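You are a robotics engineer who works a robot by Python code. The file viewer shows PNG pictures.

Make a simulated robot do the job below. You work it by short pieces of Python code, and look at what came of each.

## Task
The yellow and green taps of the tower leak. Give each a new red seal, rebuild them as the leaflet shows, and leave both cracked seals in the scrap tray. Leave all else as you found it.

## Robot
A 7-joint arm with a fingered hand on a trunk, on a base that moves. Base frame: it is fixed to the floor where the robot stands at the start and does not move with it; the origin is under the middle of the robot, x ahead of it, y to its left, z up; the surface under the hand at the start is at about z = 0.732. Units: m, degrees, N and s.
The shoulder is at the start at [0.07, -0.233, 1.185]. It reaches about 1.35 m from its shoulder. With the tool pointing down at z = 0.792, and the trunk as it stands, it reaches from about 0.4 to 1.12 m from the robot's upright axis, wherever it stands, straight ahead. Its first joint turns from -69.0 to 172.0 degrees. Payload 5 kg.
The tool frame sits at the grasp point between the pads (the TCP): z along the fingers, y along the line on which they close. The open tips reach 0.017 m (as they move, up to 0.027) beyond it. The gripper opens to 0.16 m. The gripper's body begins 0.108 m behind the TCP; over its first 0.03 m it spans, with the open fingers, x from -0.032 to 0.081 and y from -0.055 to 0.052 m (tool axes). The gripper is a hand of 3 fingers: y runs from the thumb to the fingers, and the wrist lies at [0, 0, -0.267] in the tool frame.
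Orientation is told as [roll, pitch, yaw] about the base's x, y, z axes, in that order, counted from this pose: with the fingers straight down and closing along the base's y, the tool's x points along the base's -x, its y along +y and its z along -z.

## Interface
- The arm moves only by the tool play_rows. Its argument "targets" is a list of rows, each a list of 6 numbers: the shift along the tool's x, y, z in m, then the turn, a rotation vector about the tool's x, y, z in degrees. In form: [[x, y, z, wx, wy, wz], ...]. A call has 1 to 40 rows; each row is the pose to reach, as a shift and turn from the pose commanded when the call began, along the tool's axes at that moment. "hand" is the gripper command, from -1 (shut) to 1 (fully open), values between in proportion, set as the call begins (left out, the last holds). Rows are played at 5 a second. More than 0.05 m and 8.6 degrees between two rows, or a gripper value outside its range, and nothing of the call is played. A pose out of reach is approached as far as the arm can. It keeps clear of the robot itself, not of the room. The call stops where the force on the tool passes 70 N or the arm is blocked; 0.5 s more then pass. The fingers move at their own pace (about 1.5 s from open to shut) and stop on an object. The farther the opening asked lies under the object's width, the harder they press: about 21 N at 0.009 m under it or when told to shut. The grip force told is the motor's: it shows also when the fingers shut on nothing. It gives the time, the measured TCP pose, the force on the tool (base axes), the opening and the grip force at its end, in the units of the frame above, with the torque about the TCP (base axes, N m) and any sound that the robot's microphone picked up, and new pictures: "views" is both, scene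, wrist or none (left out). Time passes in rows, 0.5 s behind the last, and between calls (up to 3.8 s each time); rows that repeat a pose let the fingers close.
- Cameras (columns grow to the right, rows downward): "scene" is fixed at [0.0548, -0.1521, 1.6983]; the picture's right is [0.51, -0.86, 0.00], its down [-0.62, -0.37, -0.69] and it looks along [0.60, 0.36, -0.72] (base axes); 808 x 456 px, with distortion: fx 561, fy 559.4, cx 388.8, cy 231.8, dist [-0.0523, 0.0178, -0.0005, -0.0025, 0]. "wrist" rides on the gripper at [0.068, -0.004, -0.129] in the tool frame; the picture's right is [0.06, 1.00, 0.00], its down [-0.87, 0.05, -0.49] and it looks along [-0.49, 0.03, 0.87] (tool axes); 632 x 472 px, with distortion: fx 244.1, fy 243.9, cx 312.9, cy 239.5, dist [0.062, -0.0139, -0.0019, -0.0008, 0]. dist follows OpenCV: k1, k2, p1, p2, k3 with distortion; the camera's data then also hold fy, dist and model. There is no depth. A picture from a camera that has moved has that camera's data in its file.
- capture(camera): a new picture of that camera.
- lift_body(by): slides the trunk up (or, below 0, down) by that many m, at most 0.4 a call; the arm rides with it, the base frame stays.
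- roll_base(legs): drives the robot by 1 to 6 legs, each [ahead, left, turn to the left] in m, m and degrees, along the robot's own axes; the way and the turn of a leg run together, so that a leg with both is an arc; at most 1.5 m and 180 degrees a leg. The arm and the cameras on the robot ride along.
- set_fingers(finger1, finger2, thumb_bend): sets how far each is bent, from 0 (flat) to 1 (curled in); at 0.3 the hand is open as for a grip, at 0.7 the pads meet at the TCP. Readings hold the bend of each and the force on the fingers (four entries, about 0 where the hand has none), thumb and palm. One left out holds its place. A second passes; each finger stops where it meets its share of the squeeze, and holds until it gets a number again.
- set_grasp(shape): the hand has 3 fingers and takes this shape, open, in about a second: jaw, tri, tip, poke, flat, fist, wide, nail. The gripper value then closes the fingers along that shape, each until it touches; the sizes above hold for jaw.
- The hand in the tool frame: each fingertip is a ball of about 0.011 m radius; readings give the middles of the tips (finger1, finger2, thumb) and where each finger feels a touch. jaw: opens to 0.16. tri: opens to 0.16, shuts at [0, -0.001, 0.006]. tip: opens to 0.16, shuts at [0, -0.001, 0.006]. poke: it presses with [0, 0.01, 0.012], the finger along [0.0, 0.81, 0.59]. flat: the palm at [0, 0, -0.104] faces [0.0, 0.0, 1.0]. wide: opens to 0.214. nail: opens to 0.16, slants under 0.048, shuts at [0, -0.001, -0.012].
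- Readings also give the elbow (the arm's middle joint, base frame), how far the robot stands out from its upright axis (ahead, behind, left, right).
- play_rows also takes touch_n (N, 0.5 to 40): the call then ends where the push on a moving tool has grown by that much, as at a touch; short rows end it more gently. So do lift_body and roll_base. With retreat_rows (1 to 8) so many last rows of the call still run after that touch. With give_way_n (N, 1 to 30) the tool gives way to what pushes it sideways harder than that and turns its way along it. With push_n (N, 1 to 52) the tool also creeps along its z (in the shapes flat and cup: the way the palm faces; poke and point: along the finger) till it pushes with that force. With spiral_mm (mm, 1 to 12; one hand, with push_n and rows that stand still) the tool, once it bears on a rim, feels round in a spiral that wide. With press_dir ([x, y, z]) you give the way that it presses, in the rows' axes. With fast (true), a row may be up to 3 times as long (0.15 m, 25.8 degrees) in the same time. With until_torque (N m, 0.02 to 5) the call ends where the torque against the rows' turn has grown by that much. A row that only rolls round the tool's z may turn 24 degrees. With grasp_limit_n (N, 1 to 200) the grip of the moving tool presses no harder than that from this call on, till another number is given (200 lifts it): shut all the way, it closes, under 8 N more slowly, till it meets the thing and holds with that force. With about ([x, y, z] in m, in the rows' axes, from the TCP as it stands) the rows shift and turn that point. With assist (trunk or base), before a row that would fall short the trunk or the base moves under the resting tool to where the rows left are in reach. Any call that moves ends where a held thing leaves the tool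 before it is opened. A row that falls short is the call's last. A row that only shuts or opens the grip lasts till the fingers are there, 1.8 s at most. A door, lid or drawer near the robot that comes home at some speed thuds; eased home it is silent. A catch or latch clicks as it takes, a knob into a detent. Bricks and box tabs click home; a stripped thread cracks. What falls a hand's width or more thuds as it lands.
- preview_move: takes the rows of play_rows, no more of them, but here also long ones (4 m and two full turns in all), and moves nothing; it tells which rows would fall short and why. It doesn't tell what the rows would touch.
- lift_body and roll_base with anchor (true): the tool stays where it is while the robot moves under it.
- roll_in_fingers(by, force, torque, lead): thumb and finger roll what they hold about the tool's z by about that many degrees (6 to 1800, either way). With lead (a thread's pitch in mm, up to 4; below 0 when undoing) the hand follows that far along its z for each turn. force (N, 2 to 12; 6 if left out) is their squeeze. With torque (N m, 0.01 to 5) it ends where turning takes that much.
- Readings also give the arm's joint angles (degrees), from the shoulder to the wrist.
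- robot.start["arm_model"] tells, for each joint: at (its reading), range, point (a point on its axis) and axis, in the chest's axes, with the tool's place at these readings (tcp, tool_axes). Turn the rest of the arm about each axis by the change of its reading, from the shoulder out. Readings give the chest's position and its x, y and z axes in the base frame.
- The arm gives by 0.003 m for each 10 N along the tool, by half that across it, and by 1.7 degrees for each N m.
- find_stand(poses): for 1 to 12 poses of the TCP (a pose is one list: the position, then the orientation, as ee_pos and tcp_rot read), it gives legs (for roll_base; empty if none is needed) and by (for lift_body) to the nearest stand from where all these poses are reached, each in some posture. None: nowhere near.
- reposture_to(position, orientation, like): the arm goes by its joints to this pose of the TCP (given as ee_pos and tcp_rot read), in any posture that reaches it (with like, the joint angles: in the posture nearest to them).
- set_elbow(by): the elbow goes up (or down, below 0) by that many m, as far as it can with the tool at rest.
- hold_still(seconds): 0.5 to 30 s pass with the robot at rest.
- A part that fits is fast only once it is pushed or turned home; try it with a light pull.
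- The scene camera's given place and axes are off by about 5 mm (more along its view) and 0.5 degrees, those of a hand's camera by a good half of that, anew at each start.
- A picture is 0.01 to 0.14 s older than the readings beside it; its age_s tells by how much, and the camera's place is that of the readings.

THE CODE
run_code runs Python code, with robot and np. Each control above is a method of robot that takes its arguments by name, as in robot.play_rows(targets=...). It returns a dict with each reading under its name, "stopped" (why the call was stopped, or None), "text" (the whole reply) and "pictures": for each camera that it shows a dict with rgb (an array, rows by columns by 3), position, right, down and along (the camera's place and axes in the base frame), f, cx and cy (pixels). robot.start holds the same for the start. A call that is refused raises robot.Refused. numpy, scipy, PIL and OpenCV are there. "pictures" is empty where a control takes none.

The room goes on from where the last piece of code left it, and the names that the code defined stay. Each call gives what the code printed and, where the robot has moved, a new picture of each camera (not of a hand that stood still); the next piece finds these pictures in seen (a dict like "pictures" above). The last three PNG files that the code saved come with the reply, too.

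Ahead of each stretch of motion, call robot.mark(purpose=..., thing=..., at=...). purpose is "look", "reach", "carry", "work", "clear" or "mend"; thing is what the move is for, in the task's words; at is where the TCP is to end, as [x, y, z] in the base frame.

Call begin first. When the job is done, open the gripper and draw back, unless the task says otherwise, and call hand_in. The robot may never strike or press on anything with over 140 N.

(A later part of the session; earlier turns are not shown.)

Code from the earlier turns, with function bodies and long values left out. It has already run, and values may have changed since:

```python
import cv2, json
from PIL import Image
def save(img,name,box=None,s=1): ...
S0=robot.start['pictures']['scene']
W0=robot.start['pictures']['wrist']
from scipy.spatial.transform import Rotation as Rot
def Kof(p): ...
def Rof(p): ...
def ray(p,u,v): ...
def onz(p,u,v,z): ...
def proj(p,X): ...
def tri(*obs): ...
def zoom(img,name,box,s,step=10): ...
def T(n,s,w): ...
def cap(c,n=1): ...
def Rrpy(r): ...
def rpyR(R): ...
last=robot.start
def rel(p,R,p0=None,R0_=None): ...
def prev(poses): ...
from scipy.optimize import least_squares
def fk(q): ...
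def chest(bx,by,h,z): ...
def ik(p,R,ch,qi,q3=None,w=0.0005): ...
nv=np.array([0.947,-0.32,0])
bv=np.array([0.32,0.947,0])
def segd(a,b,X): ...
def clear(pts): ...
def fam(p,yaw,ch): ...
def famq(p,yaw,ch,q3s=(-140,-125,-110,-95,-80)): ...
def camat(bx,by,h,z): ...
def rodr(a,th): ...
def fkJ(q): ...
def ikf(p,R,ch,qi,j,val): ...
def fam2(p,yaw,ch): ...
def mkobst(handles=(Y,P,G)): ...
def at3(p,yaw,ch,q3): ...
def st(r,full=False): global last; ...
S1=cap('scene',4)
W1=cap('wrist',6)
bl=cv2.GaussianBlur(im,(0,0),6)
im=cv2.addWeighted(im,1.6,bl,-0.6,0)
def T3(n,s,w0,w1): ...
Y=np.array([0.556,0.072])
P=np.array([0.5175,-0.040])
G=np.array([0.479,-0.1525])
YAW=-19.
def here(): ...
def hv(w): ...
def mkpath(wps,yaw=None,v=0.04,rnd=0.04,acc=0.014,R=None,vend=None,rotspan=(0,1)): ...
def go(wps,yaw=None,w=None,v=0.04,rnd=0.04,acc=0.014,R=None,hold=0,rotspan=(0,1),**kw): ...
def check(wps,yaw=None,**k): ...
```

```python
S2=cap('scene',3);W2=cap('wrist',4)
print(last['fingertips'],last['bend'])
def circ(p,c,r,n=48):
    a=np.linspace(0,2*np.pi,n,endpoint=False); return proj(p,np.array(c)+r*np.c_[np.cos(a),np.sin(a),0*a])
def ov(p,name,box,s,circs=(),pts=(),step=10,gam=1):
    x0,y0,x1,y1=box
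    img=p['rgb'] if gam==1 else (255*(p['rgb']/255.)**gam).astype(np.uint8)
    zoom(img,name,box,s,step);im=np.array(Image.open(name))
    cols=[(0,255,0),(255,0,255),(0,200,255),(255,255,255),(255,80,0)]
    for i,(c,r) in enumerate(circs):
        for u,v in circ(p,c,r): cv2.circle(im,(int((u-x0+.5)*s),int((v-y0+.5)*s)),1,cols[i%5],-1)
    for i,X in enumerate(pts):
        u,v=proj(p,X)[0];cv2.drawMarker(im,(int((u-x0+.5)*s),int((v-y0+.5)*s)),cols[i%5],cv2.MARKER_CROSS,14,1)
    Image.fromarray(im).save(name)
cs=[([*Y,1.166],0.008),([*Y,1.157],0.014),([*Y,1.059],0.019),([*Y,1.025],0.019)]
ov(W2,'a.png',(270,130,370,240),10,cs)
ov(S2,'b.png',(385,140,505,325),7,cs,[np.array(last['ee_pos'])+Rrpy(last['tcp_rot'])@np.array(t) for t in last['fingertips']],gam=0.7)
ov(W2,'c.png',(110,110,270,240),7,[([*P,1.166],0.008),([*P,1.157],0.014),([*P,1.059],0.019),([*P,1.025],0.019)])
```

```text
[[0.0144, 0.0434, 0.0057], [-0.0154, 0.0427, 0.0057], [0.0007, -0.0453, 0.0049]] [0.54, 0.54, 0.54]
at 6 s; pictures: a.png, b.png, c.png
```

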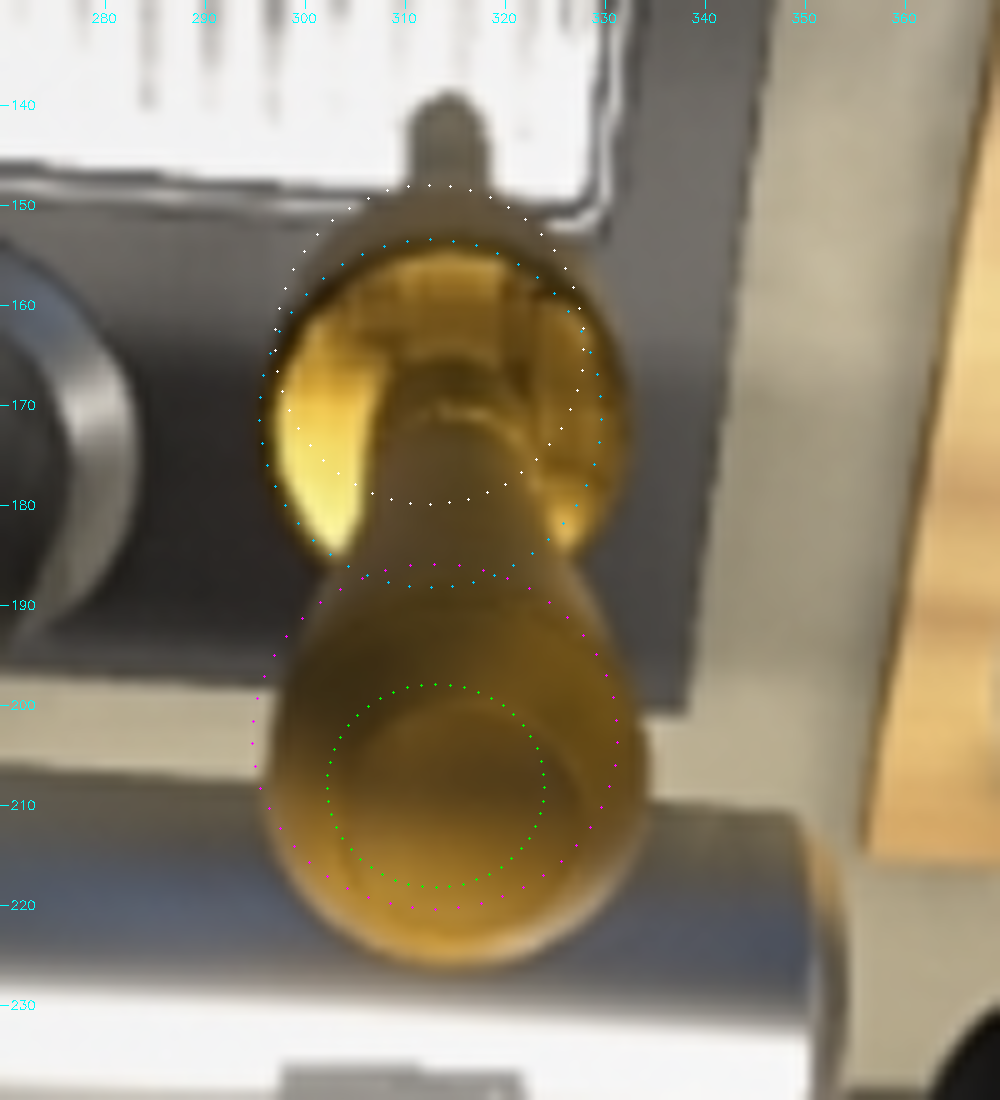

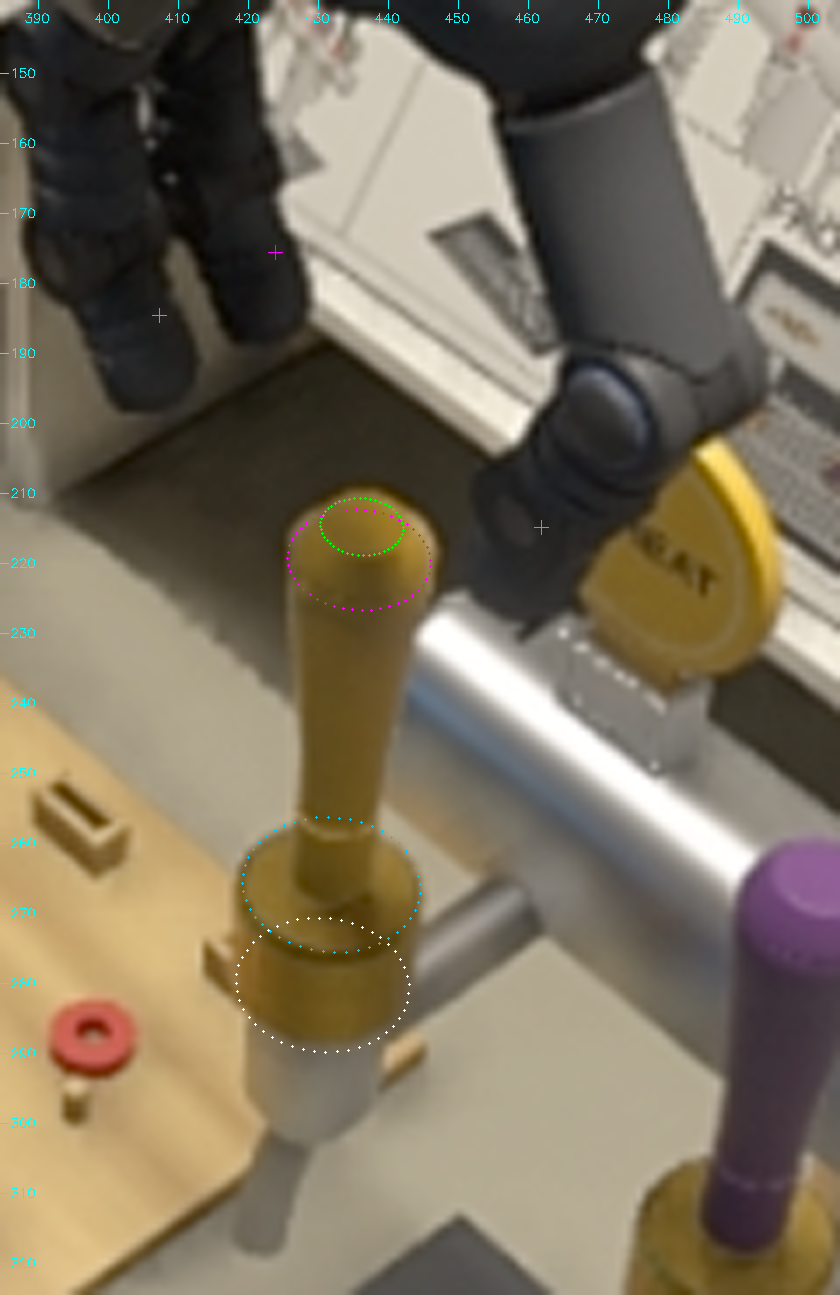

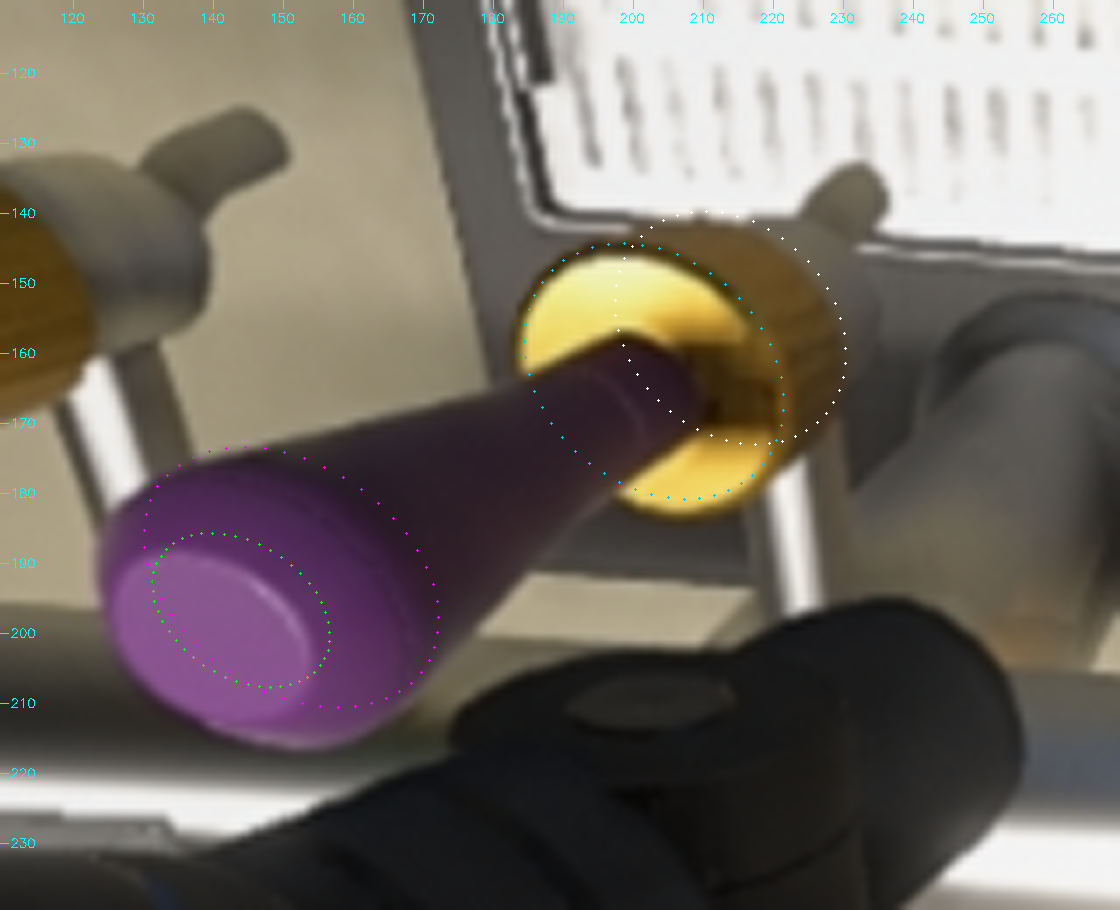

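```python
print('ybon',tri((W2,314.4,172.3),(W0,106,150)), tri((W2,314.4,172.3),(S0,431.3,266.5)))
print('ytop',tri((W2,315.5,212),(W0,-2,181)), tri((W2,315.5,212),(S0,436.5,214.3)))
print('ptop',tri((W2,140,200.5),(S0,501.8,265.2)))
for z in (1.166,1.17,1.174):
    a=onz(W2,315.5,212,z);b=onz(W2,140,200.5,z);print(z,a,b,np.linalg.norm(a-b),np.degrees(np.arctan2(*(a-b)[:2])))
for z in (1.059,1.063,1.067):
    a=onz(W2,314.4,172.3,z);b=onz(W2,202.7,163.3,z);print(z,a,b,np.linalg.norm(a-b),np.degrees(np.arctan2(*(a-b)[:2])))
p,R=here()
print('cam in tool',R.T@(W2['position']-p),(Rof(W2)@R))
tips=[p+R@np.array(t) for t in last['fingertips']]
ov(W2,'a.png',(190,160,450,290),5,[],tips+[p],gam=0.45)
ov(W2,'b.png',(350,50,530,230),6)
```

```text
ybon (array([0.5561, 0.074 , 1.0631]), [0.0002, 0.0002]) (array([0.5585, 0.0737, 1.0539]), [0.0003, 0.0003])
ytop (array([0.5593, 0.0731, 1.1676]), [0.0006, 0.0006]) (array([0.5601, 0.0731, 1.1631]), [0.0005, 0.0005])
ptop (array([ 0.5176, -0.0413,  1.168 ]), [0.0015, 0.0015])
1.166 [0.5593 0.073  1.166 ] [ 0.5191 -0.0442  1.166 ] 0.12390730802698524 18.92114808312798
1.17 [0.5576 0.0734 1.17  ] [ 0.5184 -0.0411  1.17  ] 0.12095713402634274 18.92114808312796
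1.174 [0.556  0.0738 1.174 ] [ 0.5177 -0.0379  1.174 ] 0.11800696002570026 18.92114808312799
1.059 [0.5574 0.0738 1.059 ] [ 0.5174 -0.0405  1.059 ] 0.12105789054600884 19.26484430875915
1.063 [0.5564 0.074  1.063 ] [ 0.517  -0.0386  1.063 ] 0.1192970485017033 19.26484430875921
1.067 [0.5554 0.0742 1.067 ] [ 0.5166 -0.0367  1.067 ] 0.11753620645739771 19.26484430875916
cam in tool [ 0.0677 -0.0043 -0.1279] [[ 0.0627  0.998  -0.001 ]
 [-0.868   0.0539 -0.4936]
 [-0.4926  0.032   0.8697]]
at 6 s; pictures: a.png, b.png
```

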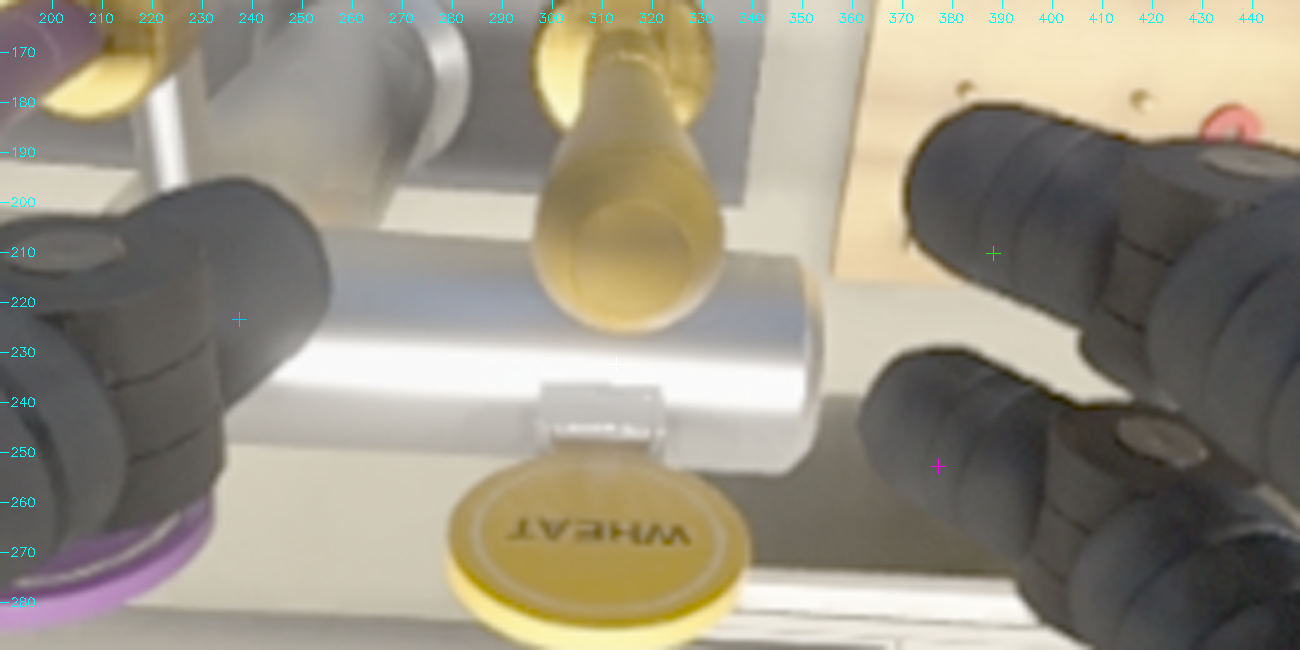

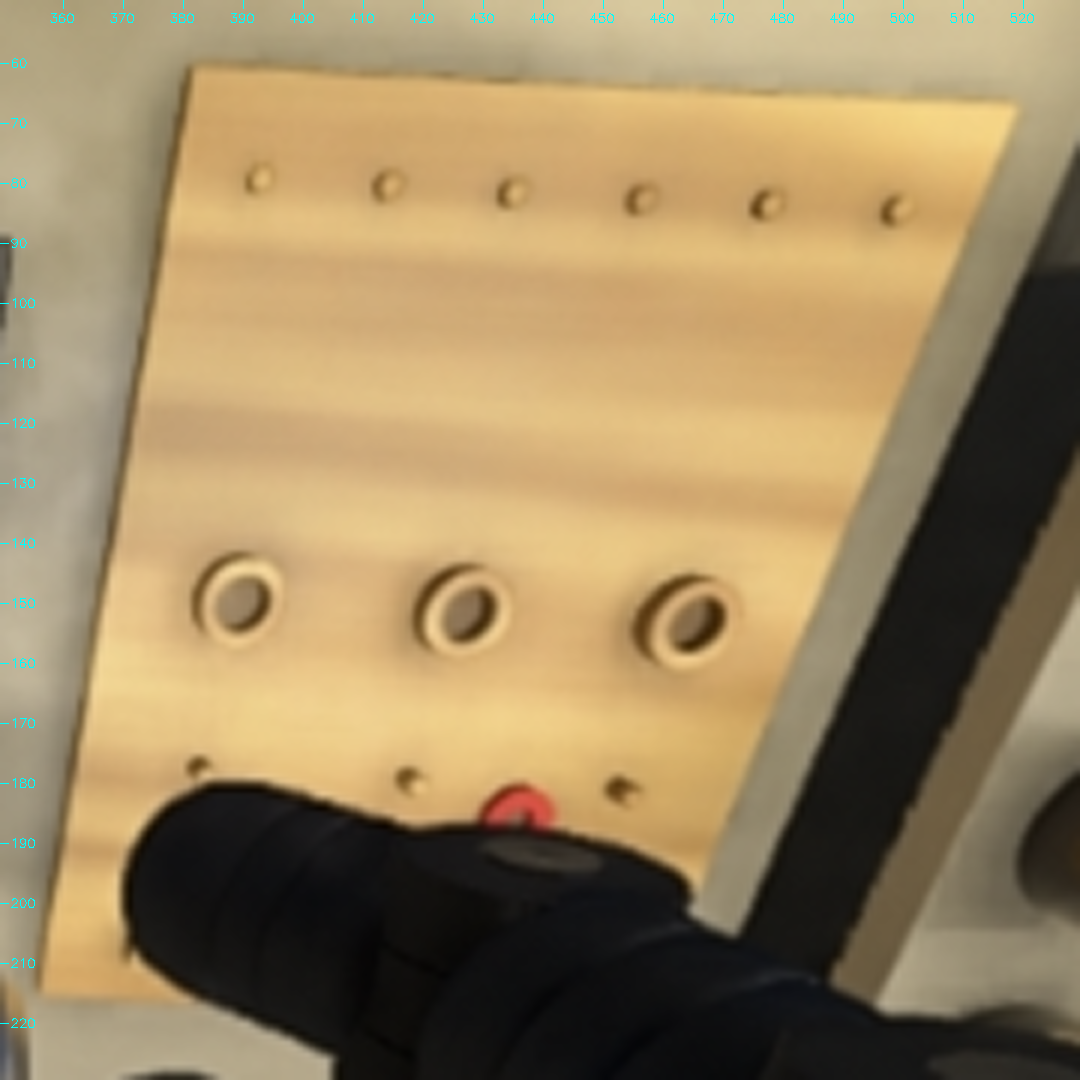

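```python
Y=np.array([0.560,0.0725])
r=go([[*Y,1.146]],YAW,v=0.025,acc=0.01)
W3=cap('wrist',2);S3=cap('scene',2);r3=r
r=st(robot.play_rows(targets=[[0]*6]*4,hand=-1,grasp_limit_n=8),True)
W4=cap('wrist',3)
ov(W3,'a.png',(220,160,420,300),6,gam=0.5)
ov(W4,'b.png',(220,160,420,300),6,pts=[np.array(last['ee_pos'])+Rrpy(last['tcp_rot'])@np.array(t) for t in last['fingertips']],gam=0.5)
```

```text
t 7.0 stop: None pos [0.5588, 0.0718, 1.1455] rot [-0.1, -0.1, -19.1] F [0.3, -0.1, 0.6] T [-0.02, -0.01, 0.03] w 0.0645 g 0.1
   q [140.4, 23.3, -105.6, 124.3, -67.3, 40.6, 102.2] elbow [0.3142, -0.2843, 1.5866] chest [0.0664, 0.2471, 1.1868] ff [0.0, 0.0, 0.1, 0.0, 0.1, 0.0]
   extra {"joints allow a turn about the tool's z of": [70.0, -280.0]}
t 9.7 stop: None pos [0.5591, 0.0721, 1.1453] rot [-0.1, -0.1, -19.1] F [0.3, 0.2, 0.7] T [-0.01, 0.03, 0.0] w 0.0134 g 6.9
   q [140.4, 23.3, -105.6, 124.3, -67.2, 40.5, 102.2] elbow [0.3142, -0.2843, 1.5866] chest [0.0666, 0.2473, 1.1868] ff [1.7, 1.9, 0.0, 0.0, 3.7, 0.0]
   extra {'mean force': [-0.12, -0.22, 0.21], 'touch': [[0.0063, 0.0071, 0.006], [-0.0114, 0.0137, 0.0057], [-0.0016, -0.0101, 0.0041]], "joints allow a turn about the tool's z of": [70.0, -280.0]}
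time: 9.7
ee_pos: [0.5591, 0.0721, 1.1453]
tcp_rot: [-0.1, -0.1, -19.1]
contact_force: [0.3, 0.2, 0.7]
mean force: [-0.12, -0.22, 0.21]
torque: [-0.01, 0.03, 0.0]
gripper_width: 0.0134
finger_force: 6.9
shape: jaw
bend: [0.7, 0.64, 0.66]
finger forces: [1.7, 1.9, 0.0, 0.0, 3.7, 0.0]
fingertips: [[0.0152, 0.011, 0.0071], [-0.0155, 0.0214, 0.0057], [0.0, -0.021, 0.0047]]
touch: [[0.0063, 0.0071, 0.006], [-0.0114, 0.0137, 0.0057], [-0.0016, -0.0101, 0.0041]]
joint angles: [140.4, 23.3, -105.6, 124.3, -67.2, 40.5, 102.2]
elbow: [0.3142, -0.2843, 1.5866]
joints allow a turn about the tool's z of: [70.0, -280.0]
trunk travel left (down, up): [-0.575, 0.365]
robot x, y, heading: [0.0657, 0.2486, -19.6]
stands out: [0.587, 0.28, 0.28, 0.51]
chest position: [0.0666, 0.2473, 1.1868]
chest axes: [[0.9415, -0.337, -0.0035], [0.3371, 0.9415, 0.0027], [0.0024, -0.0037, 1.0]]
at 10 s; pictures: scene, wrist, a.png, b.png
```

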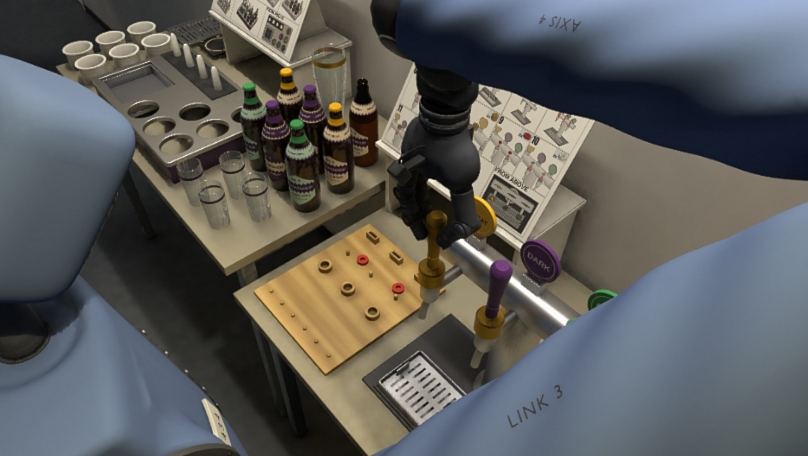

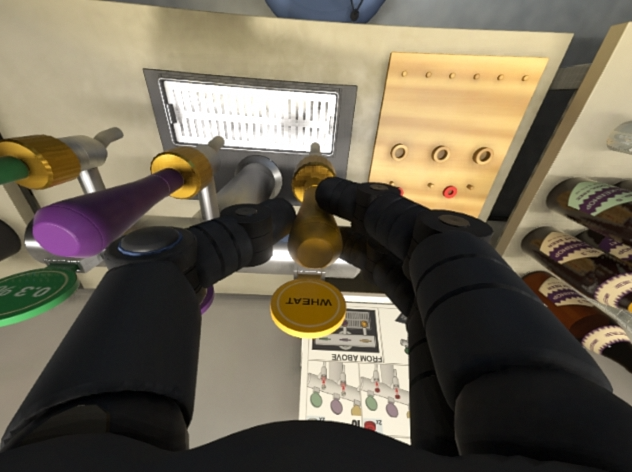

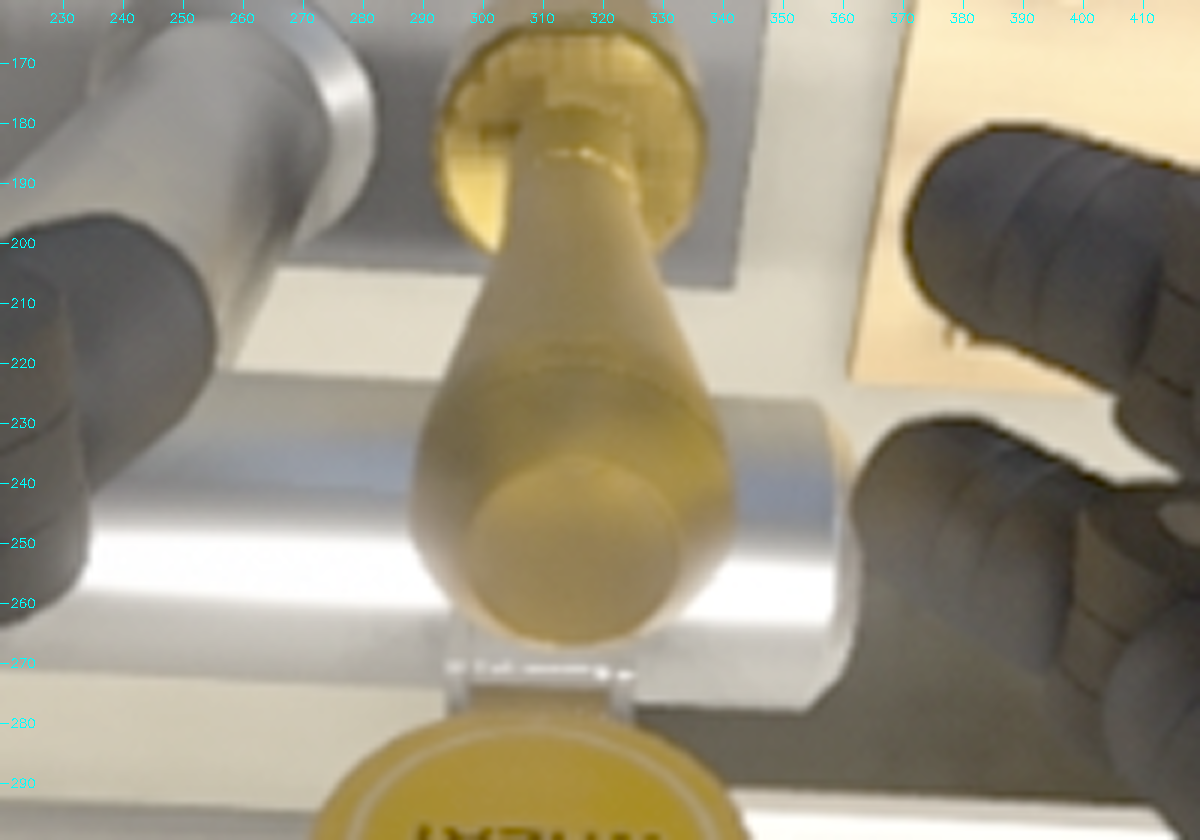

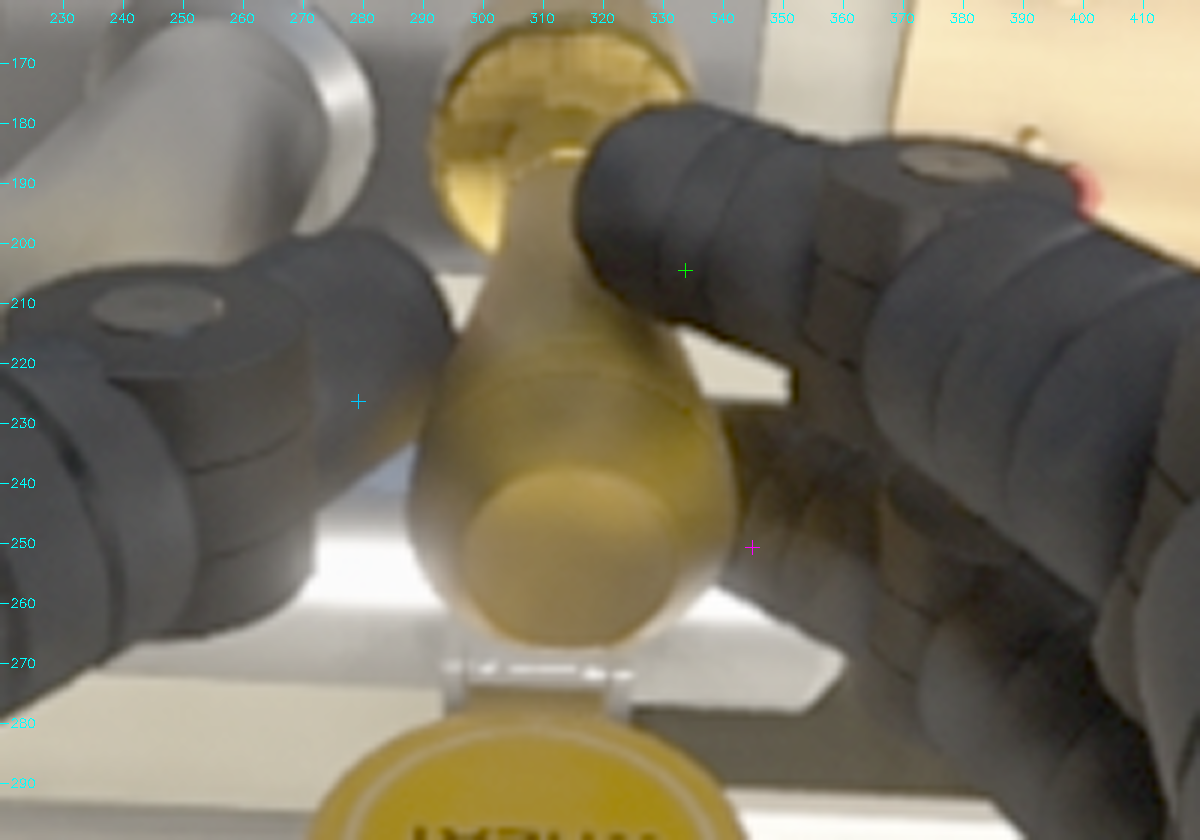

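```python
def circ3(P3):
    P3=np.array(P3)[:,:2];A=2*(P3[1:]-P3[0]);b=(P3[1:]**2).sum(1)-(P3[0]**2).sum();c=np.linalg.solve(A,b);return c,np.linalg.norm(P3[0]-c)
def held():
    c,rr=circ3(last['fingertips']);p,R=here();o=p+R@[c[0],c[1],0.0055]
    s='tips centre %s r %.4f -> base %s'%(c,rr-0.011,o)
    t=last.get('touch')
    if t and len(t)==3 and all(x is not None and len(x)==3 for x in t):
        c2,r2=circ3(t);s+=' | touch centre %s r %.4f'%(c2,r2)
    print(s,last['fingertips'],t);return o
o=held();r4=last
Y=np.array([0.5645,0.0716])
def row(p,yaw=YAW): return [float(x) for x in rel(p,Rrpy([0,0,yaw]))]
a=row([*Y,1.1455])
r=st(robot.play_rows(targets=[[0]*6,a,a],hand=hv(0.032)))
r=st(robot.play_rows(targets=[[0]*6]*2,hand=-1,grasp_limit_n=200));held()
W5=cap('wrist',3);r5=last
robot.mark(purpose='work',thing='yellow tap handle: pull off',at=[*Y,1.165])
r=st(robot.play_rows(targets=[[0,0,-0.002*i,0,0,0] for i in range(1,9)],touch_n=10),True);held()
```

```text
tips centre [-0.0053  0.0011] r 0.0117 -> base [0.5644 0.0714 1.1398] | touch centre [-0.0056  0.0022] r 0.0129 [[0.0152, 0.011, 0.0071], [-0.0155, 0.0214, 0.0057], [0.0, -0.021, 0.0047]] [[0.0063, 0.0071, 0.006], [-0.0114, 0.0137, 0.0057], [-0.0016, -0.0101, 0.0041]]
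t 11.5 stop: None pos [0.564, 0.0715, 1.1467] rot [0.0, 0.0, -19.1] F [-0.2, -0.6, 0.2] T [-0.06, 0.0, -0.01] w 0.0308 g 0.0
   q [140.3, 23.1, -105.8, 123.6, -67.4, 40.6, 101.6] elbow [0.3125, -0.2834, 1.5872] chest [0.0666, 0.2473, 1.1869] ff [0.1, 0.0, 0.0, 0.0, 0.0, 0.0]
   extra {"joints allow a turn about the tool's z of": [70.0, -280.0]}
t 13.0 stop: None pos [0.5641, 0.0705, 1.1468] rot [0.0, 0.0, -19.1] F [-0.5, -0.2, 0.3] T [-0.01, -0.02, -0.02] w 0.0157 g 21.2
   q [140.2, 23.1, -105.8, 123.7, -67.4, 40.6, 101.6] elbow [0.3125, -0.2834, 1.5872] chest [0.0668, 0.2472, 1.1868] ff [8.7, 8.3, 0.0, 0.0, 19.5, 0.1]
   extra {'mean force': [0.06, -0.42, 0.21], 'touch': [[0.0107, 0.0129, 0.0053], [-0.0096, 0.013, 0.0049], [0.0006, -0.01, 0.0038]], "joints allow a turn about the tool's z of": [70.0, -280.0]}
tips centre [-0.      0.0026] r 0.0106 -> base [0.565  0.073  1.1413] | touch centre [0.0005 0.0037] r 0.0137 [[0.015, 0.0182, 0.0062], [-0.015, 0.0182, 0.0059], [0.0003, -0.019, 0.0051]] [[0.0107, 0.0129, 0.0053], [-0.0096, 0.013, 0.0049], [0.0006, -0.01, 0.0038]]
t 14.9 stop: None pos [0.5643, 0.0726, 1.1626] rot [0.0, 0.0, -19.1] F [0.4, -0.3, -0.1] T [-0.03, -0.01, 0.0] w 0.0156 g 21.2
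   q [141.1, 23.1, -105.3, 122.5, -68.3, 42.1, 100.5] elbow [0.3098, -0.2829, 1.5922] chest [0.0666, 0.2473, 1.1868] ff [9.3, 8.6, 0.1, 0.0, 19.6, 0.1]
   extra {'touch': [[0.0106, 0.0131, 0.005], [-0.0097, 0.0127, 0.0042], [-0.0004, -0.0096, 0.0039]], "joints allow a turn about the tool's z of": [70.0, -280.0], 'heard': 'pop'}
time: 14.9
ee_pos: [0.5643, 0.0726, 1.1626]
tcp_rot: [0.0, 0.0, -19.1]
contact_force: [0.4, -0.3, -0.1]
torque: [-0.03, -0.01, 0.0]
gripper_width: 0.0156
finger_force: 21.2
shape: jaw
bend: [0.66, 0.66, 0.66]
finger forces: [9.3, 8.6, 0.1, 0.0, 19.6, 0.1]
fingertips: [[0.015, 0.0182, 0.0062], [-0.015, 0.0182, 0.0059], [0.0002, -0.0184, 0.0059]]
touch: [[0.0106, 0.0131, 0.005], [-0.0097, 0.0127, 0.0042], [-0.0004, -0.0096, 0.0039]]
joint angles: [141.1, 23.1, -105.3, 122.5, -68.3, 42.1, 100.5]
elbow: [0.3098, -0.2829, 1.5922]
joints allow a turn about the tool's z of: [70.0, -280.0]
trunk travel left (down, up): [-0.575, 0.365]
robot x, y, heading: [0.0657, 0.2486, -19.6]
stands out: [0.592, 0.28, 0.28, 0.507]
chest position: [0.0666, 0.2473, 1.1868]
chest axes: [[0.9415, -0.337, -0.0035], [0.337, 0.9415, 0.0027], [0.0024, -0.0037, 1.0]]
heard: pop
tips centre [-0.     0.003] r 0.0104 -> base [0.5653 0.0754 1.1571] | touch centre [0.0006 0.0039] r 0.0136 [[0.015, 0.0182, 0.0062], [-0.015, 0.0182, 0.0059], [0.0002, -0.0184, 0.0059]] [[0.0106, 0.0131, 0.005], [-0.0097, 0.0127, 0.0042], [-0.0004, -0.0096, 0.0039]]
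at 15 s; pictures: scene, wrist
```

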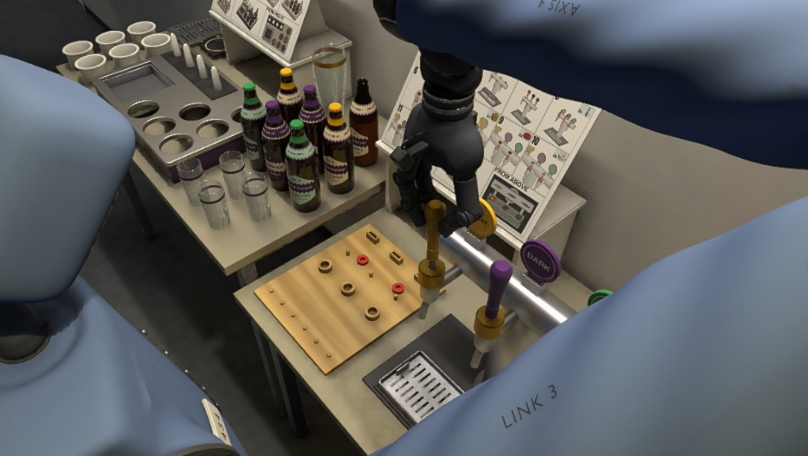

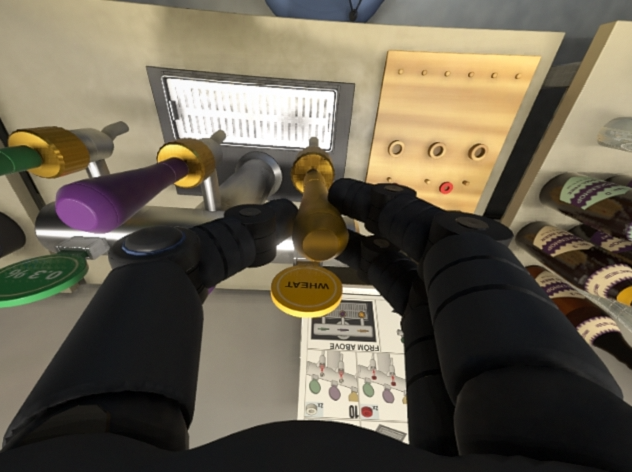

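```python
W6=cap('wrist',3);r6=last
def fitcirc(p,c0,r0,sign=0,arc=(0,360),band=2.0,ch=None,n=60,fitr=True,iters=3,show=False):
    """fit horizontal circle (x,y,r) at fixed z to the strongest edges near it"""
    img=p['rgb'].astype(float); g=img if ch is None else ch(img)[...,None]
    from scipy.ndimage import map_coordinates,gaussian_filter1d
    c=np.array(c0,float);r=r0
    arcs=[arc] if np.isscalar(arc[0]) else arc
    a=np.radians(np.concatenate([np.linspace(x,y,max(4,int(n*(y-x)/360)),endpoint=False) for x,y in arcs]))
    dirs=np.outer(np.cos(a),nv)+np.outer(np.sin(a),bv)
    for it in range(iters):
        uv=proj(p,c+r*dirs);uo=proj(p,c+(r+1e-3)*dirs)-uv;uo/=np.linalg.norm(uo,axis=1)[:,None]
        b=band if it<iters-1 else min(band,1.5);s=np.arange(-b,b+.01,0.1)
        Pp=uv[:,None,:]+s[None,:,None]*uo[:,None,:]
        d=np.stack([(map_coordinates(g[...,k],[Pp[...,1]+.5*uo[:,None,1],Pp[...,0]+.5*uo[:,None,0]],order=3)-map_coordinates(g[...,k],[Pp[...,1]-.5*uo[:,None,1],Pp[...,0]-.5*uo[:,None,0]],order=3)) for k in range(g.shape[2])],-1)
        m=np.linalg.norm(d,axis=-1) if sign==0 else sign*d.mean(-1)
        k=m.argmax(1);w=np.sqrt(np.maximum(m.max(1),0));w/=w.max();E=Pp[np.arange(len(a)),k]
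        Wd=np.array([onz(p,u,v,c[2]) for u,v in E])
        s_=least_squares(lambda x:w*(np.linalg.norm(Wd[:,:2]-x[:2],axis=1)-(x[2] if fitr else r0))*1e3,[c[0],c[1],r],loss='soft_l1',f_scale=0.2,x_scale=1e-3)
        c[:2]=s_.x[:2];r=s_.x[2] if fitr else r0
    return c,r,float(np.sqrt(np.mean(s_.fun**2)))
obs={}
for nm,p in (('W2',W2),('W3',W3),('W5',W5)):
    for fn,c0,r0,arc in (('ytop',[0.5572,0.0735,1.171],0.009,(0,360)),('ybon',[0.5568,0.0739,1.062],0.0195,(60,300) if nm!='W5' else (170,260))):
        c,rr,e=fitcirc(p,c0,r0,arc=arc,band=2.5);uv=proj(p,c)[0];obs[nm,fn]=uv;print(nm,fn,c,round(rr,4),round(e,2),uv)
for fn in('ytop','ybon'): print(fn,tri((W2,*obs['W2',fn]),(W3,*obs['W3',fn])))
zoom(W5['rgb'],'a.png',(260,140,380,290),8)
zoom(W6['rgb'],'b.png',(360,40,560,240),6)
```

```text
W2 ytop [0.5587 0.0734 1.171 ] 0.0101 0.37 [315.9459 213.8649]
W2 ybon [0.5577 0.0743 1.062 ] 0.0194 0.31 [314.9827 173.1675]
W3 ytop [0.5572 0.073  1.171 ] 0.0093 0.12 [314.9915 252.2627]
W3 ybon [0.5573 0.0735 1.062 ] 0.0188 0.35 [314.8238 186.2789]
W5 ytop [0.5585 0.0733 1.171 ] 0.0087 0.27 [313.0855 245.7152]
W5 ybon [0.5564 0.0726 1.062 ] 0.0173 0.31 [311.7111 179.8602]
ytop (array([0.5611, 0.0724, 1.165 ]), [0.0005, 0.0005])
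ybon (array([0.5573, 0.074 , 1.0628]), [0.0005, 0.0005])
at 15 s; pictures: a.png, b.png
```

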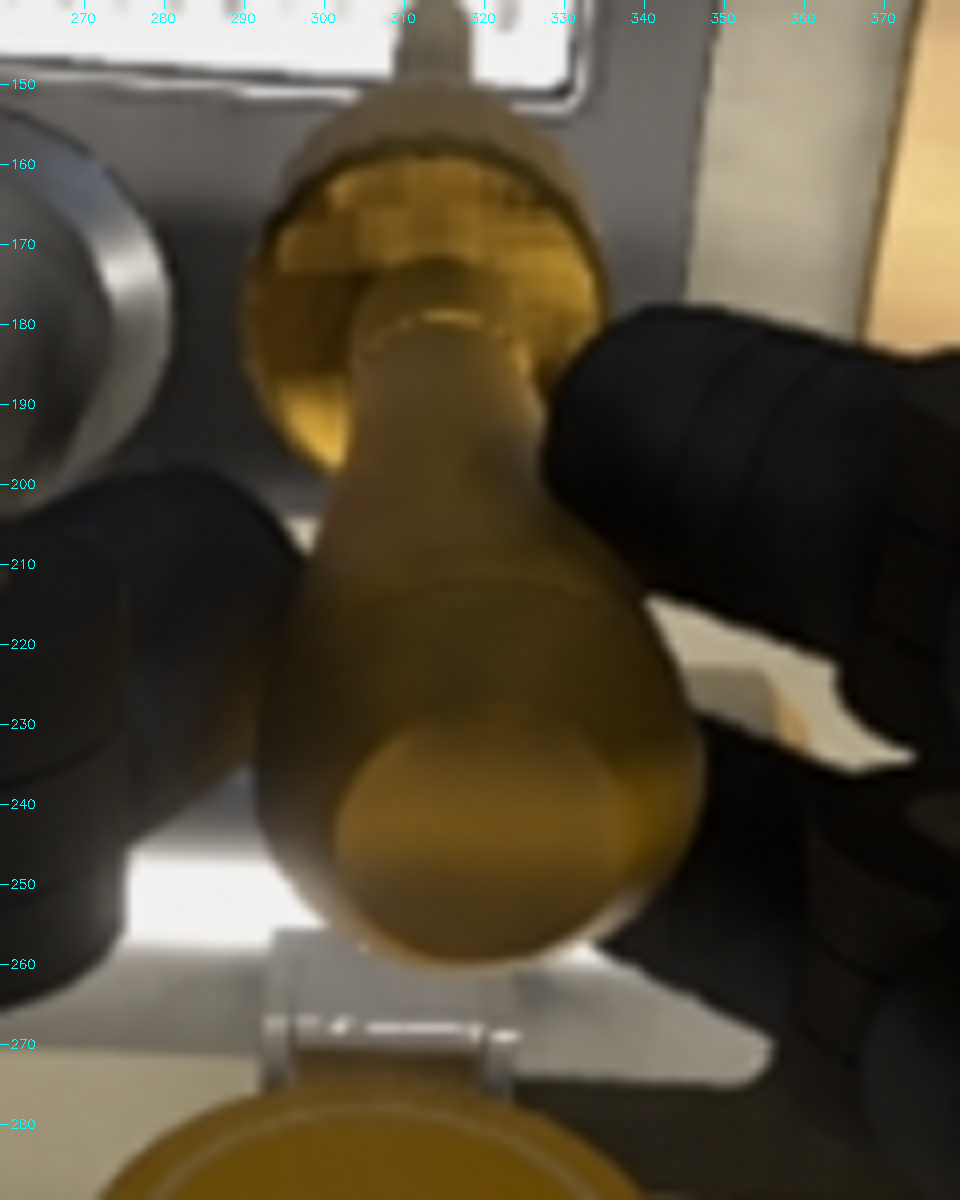

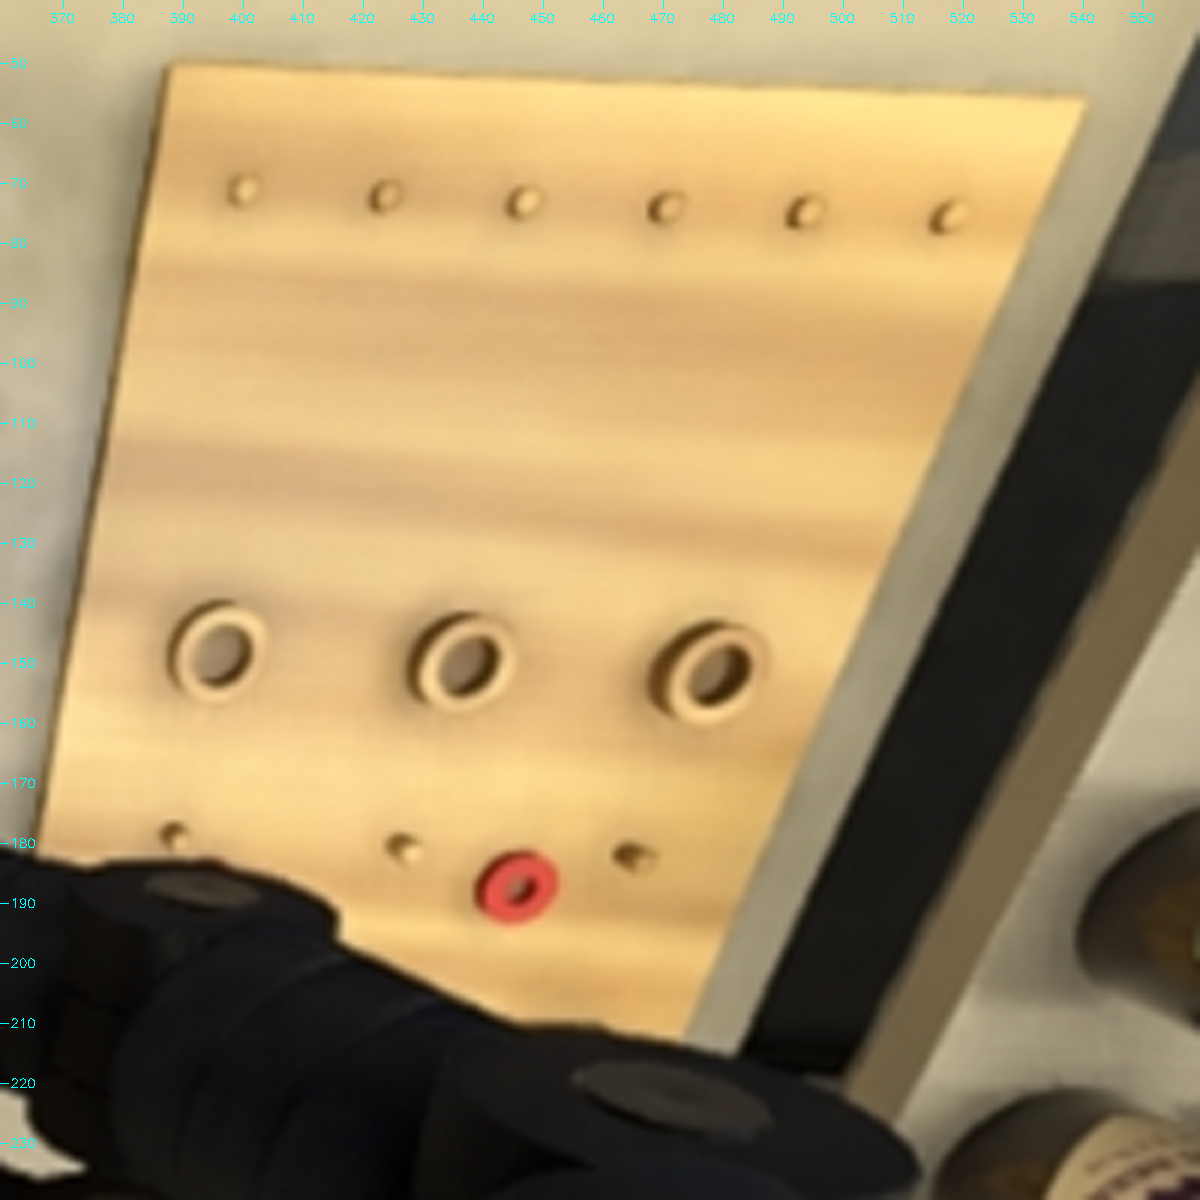

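```python
DC=np.array([-0.0072,0.001,0.0]); DR=np.zeros(3)
CAMR=Rof(W0)@Rrpy(robot.start['tcp_rot'])  # rough, only used to get tool axes
def fix(p):
    q=dict(p);Rt=Rof(p).T@CAMR
    q['position']=np.array(p['position'])+Rt@DC
    Rn=Rof(p)@Rt@Rot.from_rotvec(DR,degrees=True).as_matrix().T@Rt.T
    q['right'],q['down'],q['along']=Rn; return q
def wc(n=3): 
    p=cap('wrist',n); RAW.append((p,last)); return fix(p)
RAW=[]
for nm,uv1,uv6 in (('ring3',(257.7,121.6),(396.3,148.2)),('ring2',(296.3,124.4),(437.3,150)),('ring1',(334.5,126.3),(479.2,151.7)),('sealA',(315.7,161.6),(446.3,187.3))):
    print(nm,tri((fix(W1),*uv1),(fix(W6),*uv6)))
def chnow(r=None):
    r=r or last; return np.array(r['chest position']),np.array(r['chest axes']).T
def simul(q,ch,poses,k=0.0):
    q=np.array(q,float);out=[]
    for p,R in poses:
        pc=ch[1].T@(np.array(p)-ch[0]);Rc=ch[1].T@R
        for it in range(6):
            a,b,pts,J=fkJ(q);e=np.r_[pc-a,Rot.from_matrix(Rc@b.T).as_rotvec()]
            q+=np.degrees(np.linalg.pinv(J)@e)
        out.append((q.copy(),fkJ(q)[2]@ch[1].T+ch[0]))
    return out
def poses_of(rows,p0=None,Ra=None):
    if p0 is None:p0,Ra=here()
    return [(p0+Ra@np.array(x[:3]),Ra@Rot.from_rotvec(x[3:],degrees=True).as_matrix()) for x in rows]
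a=np.array([0.6915,0.3439,1.2213]);b=np.array([0.6,0.15,1.225]);c=np.array([0.555,0.072,1.205])
ps=[(a+(b-a)*t,Rrpy([0,0,-19])) for t in np.linspace(0,1,8)]+[(b+(c-b)*t,Rrpy([0,0,-19])) for t in np.linspace(0,1,4)]
print(simul([133.7,-6.3,-92.4,87.8,-83.7,43.6,95.6],chnow(),ps)[-1][0])
def predict(wps,yaw=YAW,**k):
    o=simul(last['joint angles'],chnow(),poses_of(mkpath(wps,yaw,**k)))
    print('pred q',o[-1][0].round(),'elbow',o[-1][1][3],'min clr %.3f'%min(clear(x[1]) for x in o),'end clr %.3f'%clear(o[-1][1]),'q range',np.min([x[0] for x in o],0).round(),np.max([x[0] for x in o],0).round())
obst=mkobst((P,G))
predict([[*Y,1.22],[0.64,0.23,1.2],[0.64,0.23,0.81]])
predict([[*Y,1.22],[0.728,0.219,1.2],[0.728,0.219,0.72]])
predict([[*Y,1.22],[0.759,0.332,1.2],[0.759,0.332,0.72]])
```

```text
ring3 (array([0.639 , 0.2337, 0.743 ]), [0.0005, 0.0005])
ring2 (array([0.6668, 0.3144, 0.7441]), [0.001, 0.001])
ring1 (array([0.6939, 0.3951, 0.7467]), [0.001, 0.001])
sealA (array([0.7561, 0.334 , 0.7407]), [0.0008, 0.0008])
[132.463   24.6507 -90.3462 119.5584 -85.4073  42.1375  95.8107]
pred q [ 114.   -1. -117.  114.  -56.   11.  112.] elbow [ 0.5556 -0.1254  1.3958] min clr 0.126 end clr 0.126 q range [ 114.   -1. -117.  107.  -70.   11.   98.] [ 144.   23. -103.  122.  -56.   47.  112.]
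pred q [ 106.   -5. -124.   99.  -53.   11.  102.] elbow [ 0.5846 -0.1048  1.3226] min clr 0.049 end clr 0.049 q range [ 106.   -5. -124.   95.  -71.   11.   93.] [ 144.   23. -105.  122.  -53.   47.  103.]
pred q [ 106.  -16. -123.   88.  -53.   16.  104.] elbow [0.5984 0.0056 1.3127] min clr 0.109 end clr 0.109 q range [ 106.  -16. -123.   83.  -71.   16.   94.] [ 144.   23. -105.  122.  -53.   50.  105.]
at 15 s; pictures: none, as the robot has not moved
```

```python
R3=np.array([0.639,0.2315])
robot.mark(purpose='carry',thing='yellow tap handle to the socket on the board',at=[*R3,0.81])
p,_=here()
r=go([[0.564,0.0715,1.225],[*R3,1.20],[*R3,0.86]],YAW,rnd=0.06,v=0.045)
held()
W7=wc();S7=cap('scene',3)
ov(W7,'a.png',(250,120,390,280),7,[([*R3,0.737],0.01),([*R3,0.737],0.015)])
zoom(S7['rgb'],'b.png',(310,200,490,340),7)
```

```text
t 18.5 stop: None pos [0.6355, 0.2308, 0.8592] rot [-0.1, 0.0, -19.1] F [0.0, 0.3, 0.1] T [0.03, -0.03, -0.03] w 0.0157 g 20.9
   q [117.6, 0.2, -113.8, 115.6, -57.5, 15.1, 113.3] elbow [0.5349, -0.1316, 1.4325] chest [0.0678, 0.2488, 1.1841] ff [10.6, 10.7, 0.2, 0.0, 19.3, 0.2]
   extra {'touch': [[0.0104, 0.0141, 0.0043], [-0.0102, 0.0133, 0.0045], [-0.0003, -0.0089, 0.0039]], "joints allow a turn about the tool's z of": [60.0, -260.0]}
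tips centre [-0.      0.0032] r 0.0102 -> base [0.6365 0.2338 0.8537] | touch centre [0.0004 0.0047] r 0.0137 [[0.015, 0.0182, 0.0062], [-0.015, 0.0182, 0.0059], [0.0, -0.018, 0.0043]] [[0.0104, 0.0141, 0.0043], [-0.0102, 0.0133, 0.0045], [-0.0003, -0.0089, 0.0039]]
at 18 s; pictures: scene, wrist, a.png, b.png
```

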